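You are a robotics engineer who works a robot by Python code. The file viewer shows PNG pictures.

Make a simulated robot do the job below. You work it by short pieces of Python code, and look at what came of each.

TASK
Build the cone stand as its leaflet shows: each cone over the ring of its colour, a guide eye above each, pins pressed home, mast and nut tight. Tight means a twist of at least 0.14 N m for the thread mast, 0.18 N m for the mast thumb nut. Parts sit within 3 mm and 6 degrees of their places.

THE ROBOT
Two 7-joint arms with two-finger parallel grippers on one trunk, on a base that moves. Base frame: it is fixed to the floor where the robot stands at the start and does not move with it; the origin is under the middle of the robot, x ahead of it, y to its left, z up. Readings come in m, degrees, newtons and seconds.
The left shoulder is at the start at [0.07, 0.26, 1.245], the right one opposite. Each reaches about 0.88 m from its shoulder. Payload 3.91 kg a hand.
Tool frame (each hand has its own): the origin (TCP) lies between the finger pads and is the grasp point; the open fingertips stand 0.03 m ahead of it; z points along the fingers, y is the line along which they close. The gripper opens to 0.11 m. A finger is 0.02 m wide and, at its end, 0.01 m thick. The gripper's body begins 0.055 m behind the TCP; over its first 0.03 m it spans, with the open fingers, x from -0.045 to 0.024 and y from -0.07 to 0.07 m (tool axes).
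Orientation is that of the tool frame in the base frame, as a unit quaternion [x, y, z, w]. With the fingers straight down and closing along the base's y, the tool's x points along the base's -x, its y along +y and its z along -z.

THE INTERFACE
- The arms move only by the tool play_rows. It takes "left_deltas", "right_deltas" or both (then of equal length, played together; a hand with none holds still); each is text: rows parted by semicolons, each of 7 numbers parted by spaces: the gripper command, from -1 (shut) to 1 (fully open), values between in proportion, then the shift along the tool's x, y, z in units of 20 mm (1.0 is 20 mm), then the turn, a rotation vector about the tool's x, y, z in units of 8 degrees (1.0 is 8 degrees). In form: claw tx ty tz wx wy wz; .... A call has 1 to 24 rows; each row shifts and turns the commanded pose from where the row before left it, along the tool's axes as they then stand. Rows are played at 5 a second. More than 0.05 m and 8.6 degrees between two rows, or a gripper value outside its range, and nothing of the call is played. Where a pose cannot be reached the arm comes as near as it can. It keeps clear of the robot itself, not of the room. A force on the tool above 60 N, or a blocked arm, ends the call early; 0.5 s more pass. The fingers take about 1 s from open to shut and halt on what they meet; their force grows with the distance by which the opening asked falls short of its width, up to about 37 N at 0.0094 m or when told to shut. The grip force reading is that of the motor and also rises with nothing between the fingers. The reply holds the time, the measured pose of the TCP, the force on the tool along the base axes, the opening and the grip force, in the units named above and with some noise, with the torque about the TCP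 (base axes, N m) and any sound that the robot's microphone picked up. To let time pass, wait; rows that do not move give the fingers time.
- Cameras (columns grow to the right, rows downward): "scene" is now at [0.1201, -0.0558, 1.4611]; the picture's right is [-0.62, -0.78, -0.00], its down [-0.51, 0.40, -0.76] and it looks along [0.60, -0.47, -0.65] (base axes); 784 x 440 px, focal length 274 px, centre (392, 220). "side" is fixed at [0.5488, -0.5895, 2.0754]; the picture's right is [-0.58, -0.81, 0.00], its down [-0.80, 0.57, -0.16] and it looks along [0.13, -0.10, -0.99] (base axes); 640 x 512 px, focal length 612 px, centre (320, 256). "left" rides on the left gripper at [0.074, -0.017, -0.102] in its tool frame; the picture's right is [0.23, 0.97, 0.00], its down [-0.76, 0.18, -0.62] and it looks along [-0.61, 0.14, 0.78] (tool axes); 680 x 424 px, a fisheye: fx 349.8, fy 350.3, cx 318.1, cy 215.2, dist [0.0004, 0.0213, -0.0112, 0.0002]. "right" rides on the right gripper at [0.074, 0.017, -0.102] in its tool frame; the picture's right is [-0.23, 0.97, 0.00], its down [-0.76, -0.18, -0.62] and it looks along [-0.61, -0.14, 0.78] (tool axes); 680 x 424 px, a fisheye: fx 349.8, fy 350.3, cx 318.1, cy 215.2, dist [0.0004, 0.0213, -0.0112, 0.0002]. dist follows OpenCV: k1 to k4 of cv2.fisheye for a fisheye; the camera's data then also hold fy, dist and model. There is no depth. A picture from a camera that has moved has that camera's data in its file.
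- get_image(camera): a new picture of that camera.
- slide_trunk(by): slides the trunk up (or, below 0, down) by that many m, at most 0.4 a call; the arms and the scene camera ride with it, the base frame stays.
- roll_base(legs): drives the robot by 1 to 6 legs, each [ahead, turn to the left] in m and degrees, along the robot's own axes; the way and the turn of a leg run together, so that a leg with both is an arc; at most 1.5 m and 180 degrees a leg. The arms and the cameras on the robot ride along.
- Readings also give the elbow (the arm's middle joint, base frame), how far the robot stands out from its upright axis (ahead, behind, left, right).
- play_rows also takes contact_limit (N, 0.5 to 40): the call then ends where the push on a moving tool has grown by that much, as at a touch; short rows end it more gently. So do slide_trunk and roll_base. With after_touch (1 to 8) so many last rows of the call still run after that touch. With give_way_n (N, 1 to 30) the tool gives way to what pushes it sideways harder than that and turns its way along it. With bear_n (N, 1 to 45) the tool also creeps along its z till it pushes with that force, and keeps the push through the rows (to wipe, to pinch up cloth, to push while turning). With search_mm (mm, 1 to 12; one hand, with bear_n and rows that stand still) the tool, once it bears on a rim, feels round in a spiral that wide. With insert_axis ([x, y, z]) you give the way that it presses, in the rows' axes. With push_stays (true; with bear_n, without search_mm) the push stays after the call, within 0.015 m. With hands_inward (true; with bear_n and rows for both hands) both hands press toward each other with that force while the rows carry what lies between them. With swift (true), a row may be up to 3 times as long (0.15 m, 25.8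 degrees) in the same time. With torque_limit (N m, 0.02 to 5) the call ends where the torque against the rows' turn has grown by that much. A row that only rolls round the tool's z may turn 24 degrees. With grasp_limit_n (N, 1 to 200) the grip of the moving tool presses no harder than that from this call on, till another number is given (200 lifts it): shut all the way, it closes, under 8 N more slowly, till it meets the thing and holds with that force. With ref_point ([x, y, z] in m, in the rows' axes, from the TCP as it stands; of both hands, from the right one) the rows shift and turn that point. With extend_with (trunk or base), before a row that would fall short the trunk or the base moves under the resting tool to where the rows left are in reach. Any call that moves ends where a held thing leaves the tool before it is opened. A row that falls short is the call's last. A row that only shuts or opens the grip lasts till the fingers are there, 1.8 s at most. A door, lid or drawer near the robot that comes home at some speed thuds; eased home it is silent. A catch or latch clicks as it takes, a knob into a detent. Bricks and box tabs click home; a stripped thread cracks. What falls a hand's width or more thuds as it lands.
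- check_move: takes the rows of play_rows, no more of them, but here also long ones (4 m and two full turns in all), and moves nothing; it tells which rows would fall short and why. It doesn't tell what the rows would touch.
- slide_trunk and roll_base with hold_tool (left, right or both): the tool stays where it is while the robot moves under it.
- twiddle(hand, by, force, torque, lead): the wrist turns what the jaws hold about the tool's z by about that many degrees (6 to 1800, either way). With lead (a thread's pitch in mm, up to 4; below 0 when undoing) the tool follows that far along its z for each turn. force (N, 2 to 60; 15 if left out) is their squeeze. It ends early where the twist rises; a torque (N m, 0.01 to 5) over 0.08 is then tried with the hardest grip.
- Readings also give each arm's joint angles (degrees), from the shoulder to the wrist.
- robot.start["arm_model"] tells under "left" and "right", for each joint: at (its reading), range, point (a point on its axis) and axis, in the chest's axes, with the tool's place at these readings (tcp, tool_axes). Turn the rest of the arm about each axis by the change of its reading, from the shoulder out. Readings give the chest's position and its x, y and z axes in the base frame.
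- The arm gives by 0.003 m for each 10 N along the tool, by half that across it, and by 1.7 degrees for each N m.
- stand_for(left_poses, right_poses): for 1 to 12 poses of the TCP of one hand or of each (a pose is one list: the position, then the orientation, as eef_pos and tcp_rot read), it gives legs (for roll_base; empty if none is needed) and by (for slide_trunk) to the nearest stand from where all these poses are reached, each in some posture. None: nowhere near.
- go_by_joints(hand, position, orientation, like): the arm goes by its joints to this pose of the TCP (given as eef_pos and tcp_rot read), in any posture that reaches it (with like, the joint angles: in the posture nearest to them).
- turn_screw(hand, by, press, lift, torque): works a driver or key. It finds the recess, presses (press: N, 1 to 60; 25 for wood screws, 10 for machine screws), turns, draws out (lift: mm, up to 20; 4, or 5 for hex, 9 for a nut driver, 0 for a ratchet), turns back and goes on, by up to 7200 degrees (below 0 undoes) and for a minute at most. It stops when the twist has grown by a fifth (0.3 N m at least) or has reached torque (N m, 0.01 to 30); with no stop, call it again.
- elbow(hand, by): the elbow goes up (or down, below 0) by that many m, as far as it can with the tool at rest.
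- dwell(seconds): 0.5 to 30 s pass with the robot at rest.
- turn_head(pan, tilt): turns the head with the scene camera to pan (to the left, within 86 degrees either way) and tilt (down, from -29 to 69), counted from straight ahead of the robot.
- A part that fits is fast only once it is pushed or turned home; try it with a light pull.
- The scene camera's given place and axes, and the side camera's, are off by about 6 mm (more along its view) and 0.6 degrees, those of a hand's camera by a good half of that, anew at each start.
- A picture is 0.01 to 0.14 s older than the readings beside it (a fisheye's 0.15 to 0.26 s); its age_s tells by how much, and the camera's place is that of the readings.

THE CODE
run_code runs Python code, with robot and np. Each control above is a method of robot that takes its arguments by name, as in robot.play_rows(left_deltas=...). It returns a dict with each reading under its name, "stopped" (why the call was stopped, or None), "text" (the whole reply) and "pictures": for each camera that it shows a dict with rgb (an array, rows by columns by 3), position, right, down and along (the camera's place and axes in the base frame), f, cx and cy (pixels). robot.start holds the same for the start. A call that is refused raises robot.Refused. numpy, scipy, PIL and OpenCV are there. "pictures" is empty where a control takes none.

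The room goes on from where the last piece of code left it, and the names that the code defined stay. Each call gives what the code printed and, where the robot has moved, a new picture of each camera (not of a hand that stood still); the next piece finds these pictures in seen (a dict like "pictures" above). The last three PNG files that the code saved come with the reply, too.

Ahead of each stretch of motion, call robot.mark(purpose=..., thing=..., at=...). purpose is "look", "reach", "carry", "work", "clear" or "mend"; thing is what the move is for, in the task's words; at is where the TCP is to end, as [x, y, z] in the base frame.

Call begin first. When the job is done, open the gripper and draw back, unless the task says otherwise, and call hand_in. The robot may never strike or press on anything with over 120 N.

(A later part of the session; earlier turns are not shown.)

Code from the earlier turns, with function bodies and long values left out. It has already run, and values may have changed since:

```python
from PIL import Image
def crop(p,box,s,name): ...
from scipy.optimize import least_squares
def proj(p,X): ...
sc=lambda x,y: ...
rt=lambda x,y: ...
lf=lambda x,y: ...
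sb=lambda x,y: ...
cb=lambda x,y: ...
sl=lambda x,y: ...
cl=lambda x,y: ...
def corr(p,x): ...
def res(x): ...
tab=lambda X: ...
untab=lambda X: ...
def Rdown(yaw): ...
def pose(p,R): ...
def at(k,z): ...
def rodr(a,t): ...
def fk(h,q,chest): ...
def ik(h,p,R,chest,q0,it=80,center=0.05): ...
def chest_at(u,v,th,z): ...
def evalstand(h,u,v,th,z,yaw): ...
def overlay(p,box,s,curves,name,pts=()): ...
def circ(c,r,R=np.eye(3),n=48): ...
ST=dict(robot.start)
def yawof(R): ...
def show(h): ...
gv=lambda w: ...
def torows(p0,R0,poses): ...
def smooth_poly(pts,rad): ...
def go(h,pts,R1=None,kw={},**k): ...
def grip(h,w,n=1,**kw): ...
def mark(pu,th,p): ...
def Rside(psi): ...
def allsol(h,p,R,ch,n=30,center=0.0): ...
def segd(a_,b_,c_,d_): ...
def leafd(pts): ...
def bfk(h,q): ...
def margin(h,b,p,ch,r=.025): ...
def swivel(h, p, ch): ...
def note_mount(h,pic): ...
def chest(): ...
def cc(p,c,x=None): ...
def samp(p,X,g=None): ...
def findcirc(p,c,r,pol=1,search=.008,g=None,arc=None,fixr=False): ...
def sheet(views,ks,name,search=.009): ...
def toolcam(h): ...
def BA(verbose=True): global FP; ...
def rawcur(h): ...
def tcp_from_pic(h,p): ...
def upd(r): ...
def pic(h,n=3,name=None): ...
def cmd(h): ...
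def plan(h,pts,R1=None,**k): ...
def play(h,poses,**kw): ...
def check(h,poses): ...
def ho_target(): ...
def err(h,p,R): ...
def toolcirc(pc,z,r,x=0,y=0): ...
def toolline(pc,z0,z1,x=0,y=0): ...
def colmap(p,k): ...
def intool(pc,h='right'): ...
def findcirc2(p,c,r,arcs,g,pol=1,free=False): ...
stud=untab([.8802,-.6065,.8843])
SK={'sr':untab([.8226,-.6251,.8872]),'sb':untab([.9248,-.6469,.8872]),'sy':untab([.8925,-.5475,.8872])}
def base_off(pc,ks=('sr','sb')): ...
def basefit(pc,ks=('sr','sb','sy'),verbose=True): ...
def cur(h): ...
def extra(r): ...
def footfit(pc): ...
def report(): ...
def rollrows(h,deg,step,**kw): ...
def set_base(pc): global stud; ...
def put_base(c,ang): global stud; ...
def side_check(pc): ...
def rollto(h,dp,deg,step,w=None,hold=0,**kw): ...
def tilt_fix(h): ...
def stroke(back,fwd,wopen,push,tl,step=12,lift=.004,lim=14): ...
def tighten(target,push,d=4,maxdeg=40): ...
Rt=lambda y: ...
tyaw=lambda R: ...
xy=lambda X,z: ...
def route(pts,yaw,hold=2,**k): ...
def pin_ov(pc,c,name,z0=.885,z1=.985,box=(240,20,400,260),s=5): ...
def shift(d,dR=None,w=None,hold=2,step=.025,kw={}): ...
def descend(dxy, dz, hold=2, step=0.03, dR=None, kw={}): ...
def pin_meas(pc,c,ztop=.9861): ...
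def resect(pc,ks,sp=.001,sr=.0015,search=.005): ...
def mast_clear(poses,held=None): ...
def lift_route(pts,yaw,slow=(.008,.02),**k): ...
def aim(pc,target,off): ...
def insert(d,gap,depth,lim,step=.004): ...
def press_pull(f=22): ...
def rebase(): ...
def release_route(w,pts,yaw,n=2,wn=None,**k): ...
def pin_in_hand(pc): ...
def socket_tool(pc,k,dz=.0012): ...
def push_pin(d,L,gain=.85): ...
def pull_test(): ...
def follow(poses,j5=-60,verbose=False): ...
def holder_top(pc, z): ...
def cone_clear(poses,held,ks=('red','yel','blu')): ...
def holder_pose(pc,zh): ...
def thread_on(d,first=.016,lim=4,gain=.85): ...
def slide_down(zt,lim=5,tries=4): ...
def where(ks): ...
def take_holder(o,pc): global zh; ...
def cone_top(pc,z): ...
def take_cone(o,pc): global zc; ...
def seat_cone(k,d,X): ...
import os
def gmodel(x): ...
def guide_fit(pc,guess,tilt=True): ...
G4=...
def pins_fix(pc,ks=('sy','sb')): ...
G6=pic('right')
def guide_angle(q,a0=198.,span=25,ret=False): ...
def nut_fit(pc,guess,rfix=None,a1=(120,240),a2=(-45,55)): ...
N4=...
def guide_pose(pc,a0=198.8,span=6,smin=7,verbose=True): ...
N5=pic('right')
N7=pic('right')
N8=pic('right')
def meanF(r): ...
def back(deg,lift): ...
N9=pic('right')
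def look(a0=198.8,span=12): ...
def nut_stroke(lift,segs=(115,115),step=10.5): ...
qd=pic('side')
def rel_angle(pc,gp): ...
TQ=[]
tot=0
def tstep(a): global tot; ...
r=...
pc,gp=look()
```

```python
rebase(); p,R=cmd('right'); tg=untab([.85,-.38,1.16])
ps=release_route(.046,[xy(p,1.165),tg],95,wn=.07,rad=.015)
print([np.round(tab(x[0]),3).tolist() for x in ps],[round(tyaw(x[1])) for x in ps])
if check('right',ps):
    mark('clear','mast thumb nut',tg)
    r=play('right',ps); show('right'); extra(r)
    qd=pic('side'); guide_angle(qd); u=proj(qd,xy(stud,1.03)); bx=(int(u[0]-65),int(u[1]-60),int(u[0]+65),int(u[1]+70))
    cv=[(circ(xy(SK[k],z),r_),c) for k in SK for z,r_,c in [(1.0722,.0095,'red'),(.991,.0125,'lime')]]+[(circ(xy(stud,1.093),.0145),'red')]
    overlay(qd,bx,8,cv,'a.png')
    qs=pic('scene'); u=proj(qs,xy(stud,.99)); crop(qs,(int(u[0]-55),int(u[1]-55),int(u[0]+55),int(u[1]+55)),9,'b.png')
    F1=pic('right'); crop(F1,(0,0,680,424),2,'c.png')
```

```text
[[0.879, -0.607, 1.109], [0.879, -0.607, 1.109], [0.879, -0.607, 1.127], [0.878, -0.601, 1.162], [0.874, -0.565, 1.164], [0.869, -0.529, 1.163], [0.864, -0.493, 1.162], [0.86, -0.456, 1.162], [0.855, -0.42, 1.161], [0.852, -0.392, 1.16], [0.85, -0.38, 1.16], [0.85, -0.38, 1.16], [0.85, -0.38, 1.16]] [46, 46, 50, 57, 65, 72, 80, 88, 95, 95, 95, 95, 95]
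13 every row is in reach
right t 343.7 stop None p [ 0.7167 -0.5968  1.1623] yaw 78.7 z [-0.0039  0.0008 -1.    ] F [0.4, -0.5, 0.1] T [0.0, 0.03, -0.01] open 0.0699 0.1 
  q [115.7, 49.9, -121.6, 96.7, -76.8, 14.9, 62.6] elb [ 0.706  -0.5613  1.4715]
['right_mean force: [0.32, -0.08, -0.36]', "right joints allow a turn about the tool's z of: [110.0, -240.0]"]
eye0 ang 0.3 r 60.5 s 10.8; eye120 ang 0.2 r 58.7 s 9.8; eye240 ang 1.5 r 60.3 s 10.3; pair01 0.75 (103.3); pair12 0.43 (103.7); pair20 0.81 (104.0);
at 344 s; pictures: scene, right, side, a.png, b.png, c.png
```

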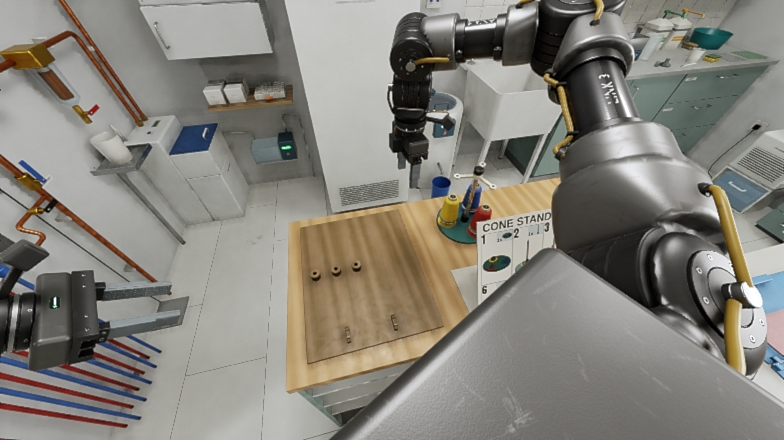

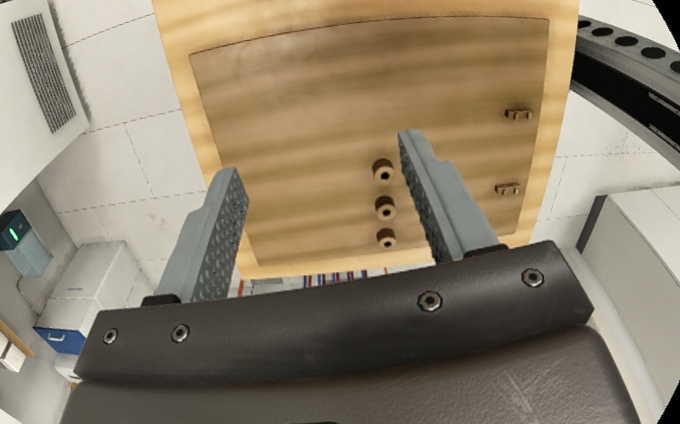

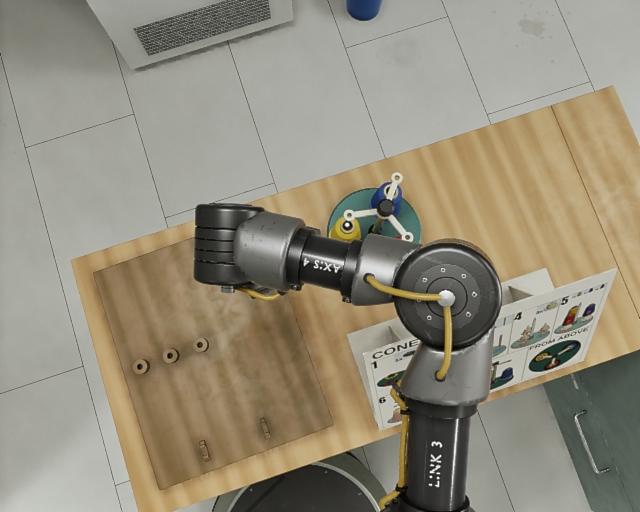

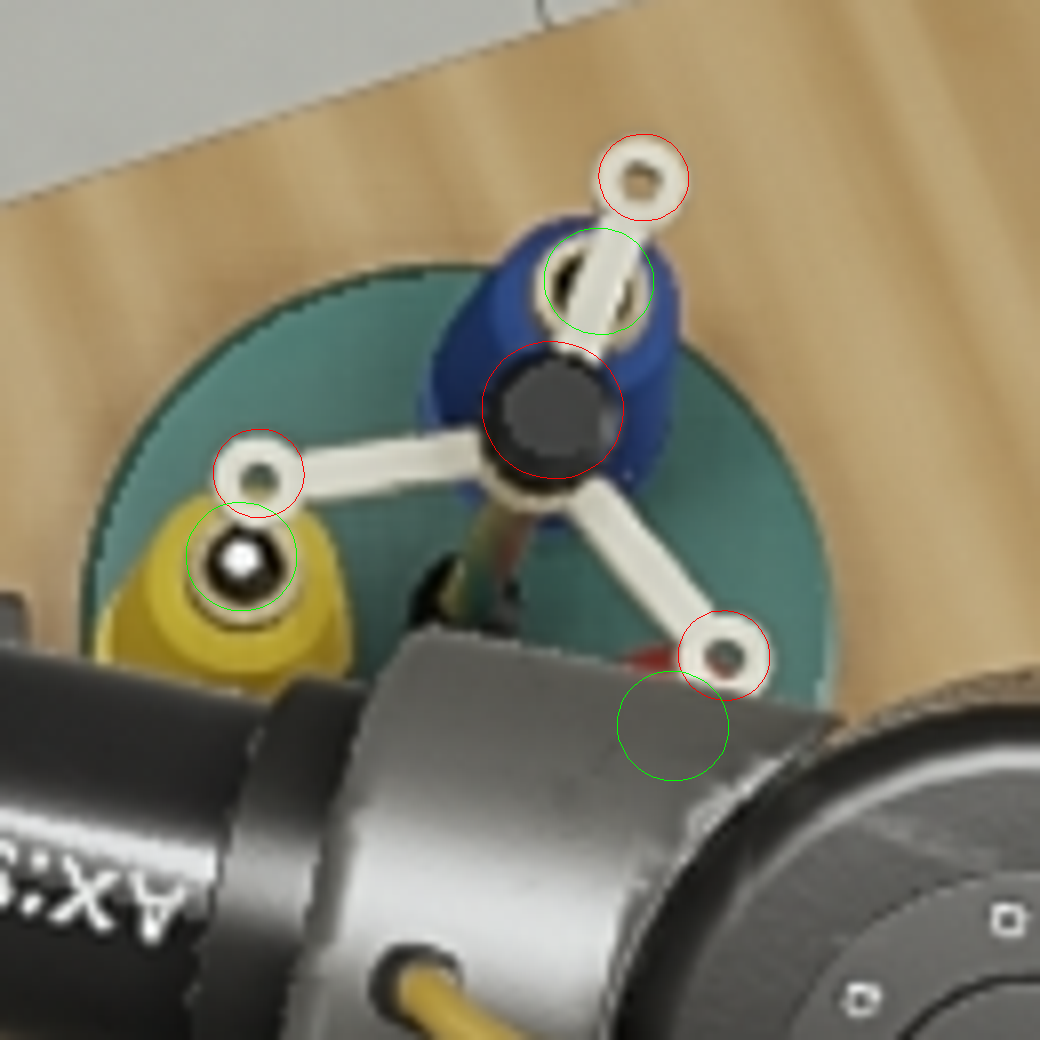

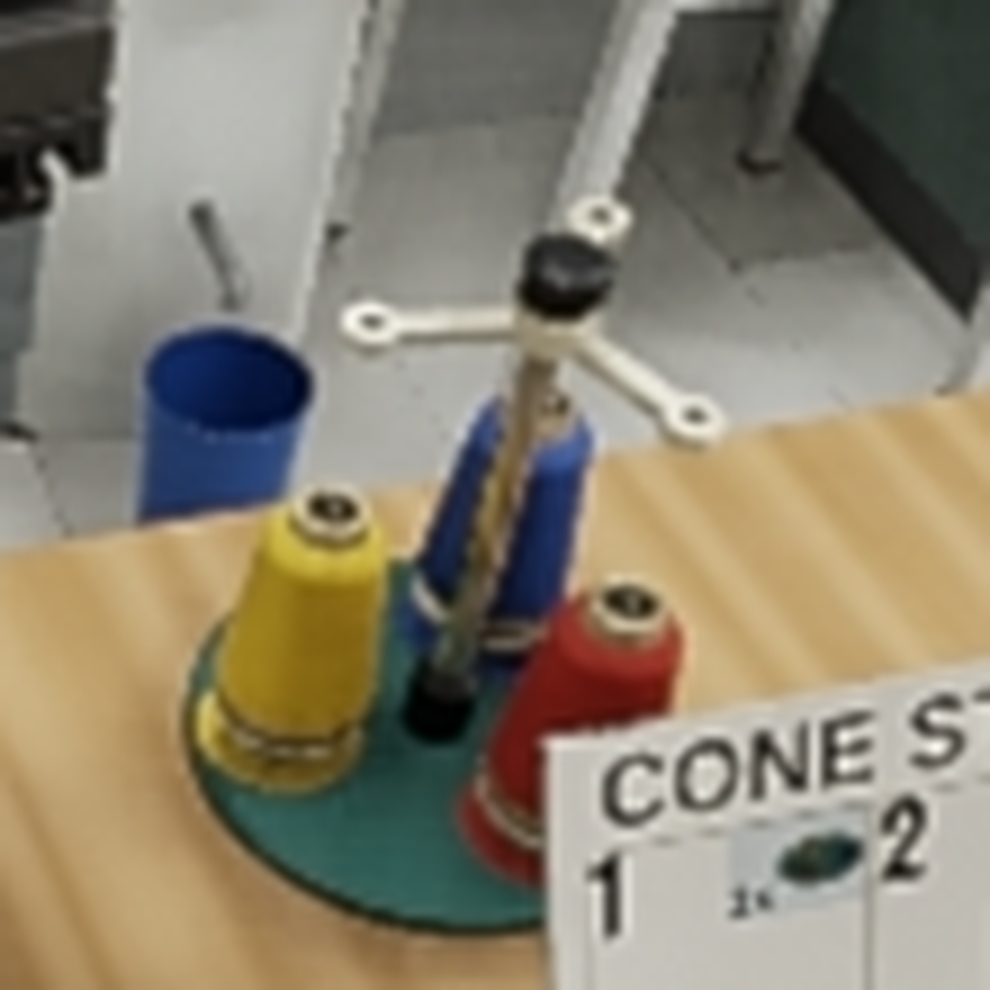

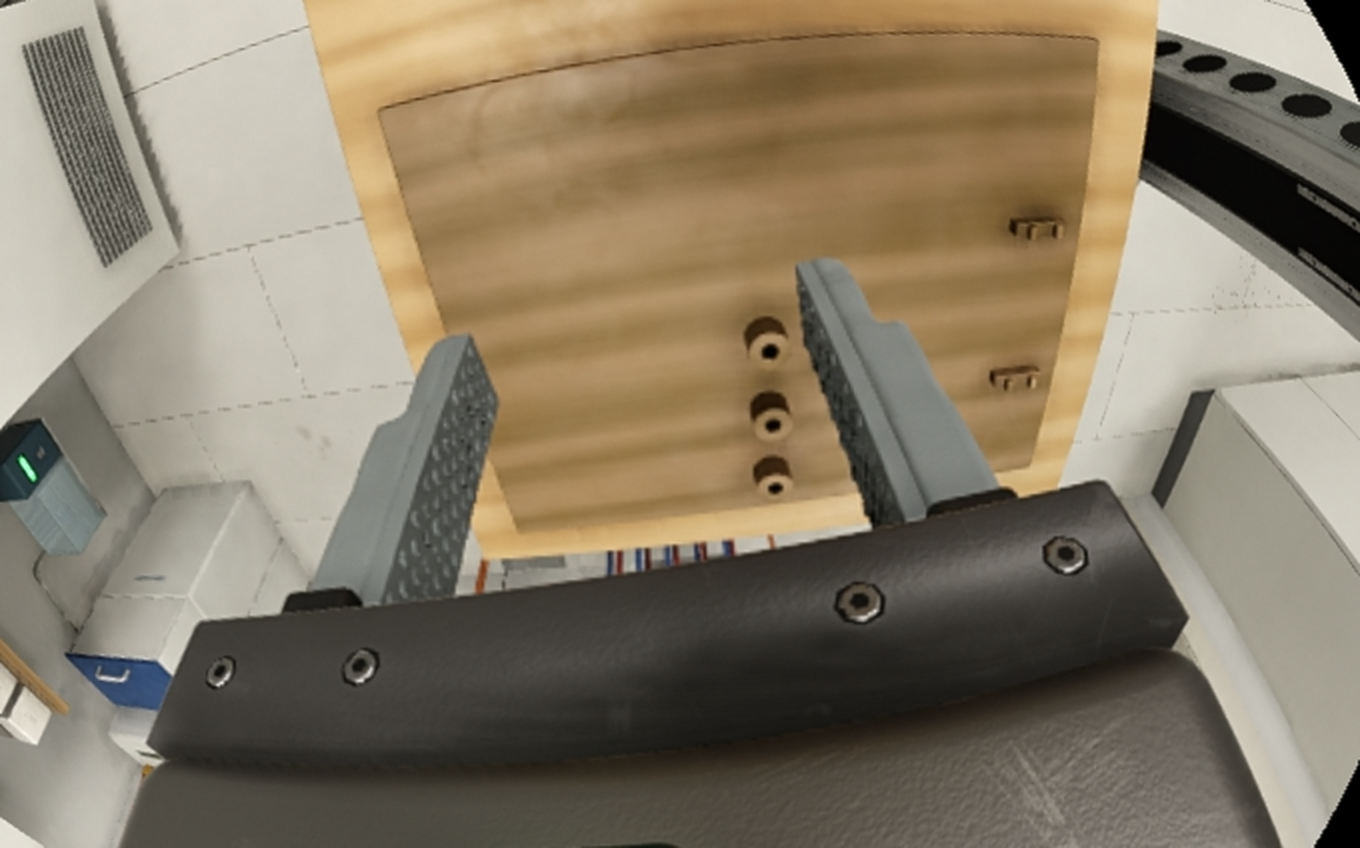

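```python
views={'G4':G4,'G6':G6,'N4':N4,'N5':N5,'N7':N7,'N8':N8,'N9':N9}
for k in SK:
    ob=[]
    for n,pc in views.items():
        g=pc['rgb'].astype(float).mean(2)
        X,r_,s_=findcirc(pc,xy(SK[k],.994),.0033,pol=-1,search=.004,fixr=True)
        Y,r3,s3=findcirc(pc,xy(X,.991),.0092,pol=1,search=.004,fixr=True)
        if s_>8 and s3>10: ob.append((pc,X,proj(pc,Y))); print(k,n,'pin',np.round(tab(X-SK[k])*1000,1)[:2],'tube-pin',np.round(tab(Y-X)*1000,1)[:2],round(s_,1),round(s3,1))
    o=least_squares(lambda d:np.concatenate([proj(pc,X+d)-u for pc,X,u in ob]),[0,0,-.003],x_scale=.001)
    print('==',k,'cone top relative to pin top (mm)',np.round(tab(o.x)*1000,2))
W=Image.new('RGB',(1500,1000))
for i,(n,k) in enumerate([('N4','sb'),('N7','sb'),('N9','sb'),('N7','sr'),('N8','sy'),('G6','sy')]):
    pc=views[n]; u=proj(pc,xy(SK[k],.94)); b=(int(u[0]-55),int(u[1]-55),int(u[0]+55),int(u[1]+55))
    overlay(pc,b,500/110,[(circ(xy(SK[k],.897),.028),'lime'),(circ(xy(SK[k],.991),.0125),'lime')],'t.png'); W.paste(Image.open('t.png'),(500*(i%3),500*(i//3)))
os.remove('t.png'); W.save('a.png')
```

```text
sr N4 pin [-0.   0.6] tube-pin [-0.2 -0.9] 10.1 10.9
sr N7 pin [-0.8  1.8] tube-pin [-0.2 -1.7] 10.7 11.0
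sr N8 pin [-0.1  1. ] tube-pin [-0.6 -0.7] 10.8 11.4
== sr cone top relative to pin top (mm) [-0.55 -1.23 -4.59]
sb G4 pin [-0.3 -0.3] tube-pin [-0.   1.8] 11.3 12.4
sb G6 pin [0.9 1.4] tube-pin [-0.1  1.9] 10.1 11.8
sb N4 pin [0.1 0.6] tube-pin [-0.5  2. ] 11.6 11.6
sb N5 pin [0.5 0.5] tube-pin [-0.3  2.1] 12.0 11.3
sb N7 pin [-0.7  0.3] tube-pin [-0.8  1.1] 12.0 11.4
sb N9 pin [0.7 0.1] tube-pin [-0.1  2. ] 11.3 11.9
== sb cone top relative to pin top (mm) [-0.3   1.45 -4.6 ]
sy G4 pin [-0.3  0.1] tube-pin [-0.9 -0.8] 12.9 12.3
sy G6 pin [0.9 1.7] tube-pin [-0.8 -0.9] 11.9 11.9
sy N8 pin [1.1 0.2] tube-pin [-1.8 -0.6] 12.6 11.7
sy N9 pin [0.6 0.3] tube-pin [-1.  -0.6] 12.6 12.1
== sy cone top relative to pin top (mm) [-1.28 -0.5  -4.36]
at 344 s; pictures: a.png
```

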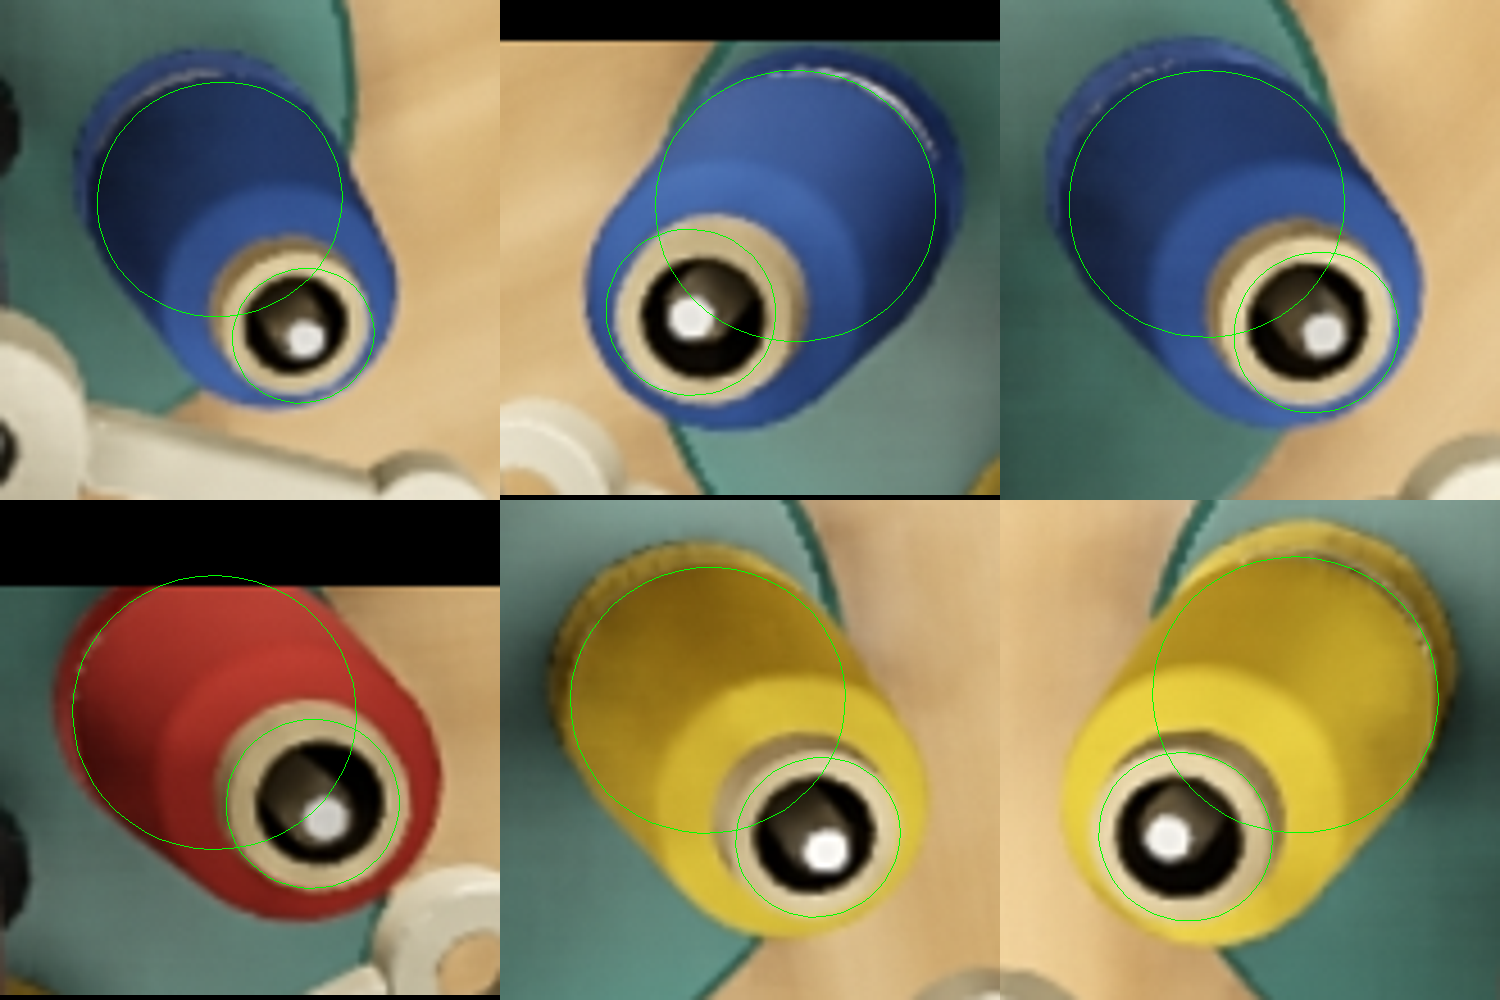

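Request:
hand_in()

```text
Handed in.
```

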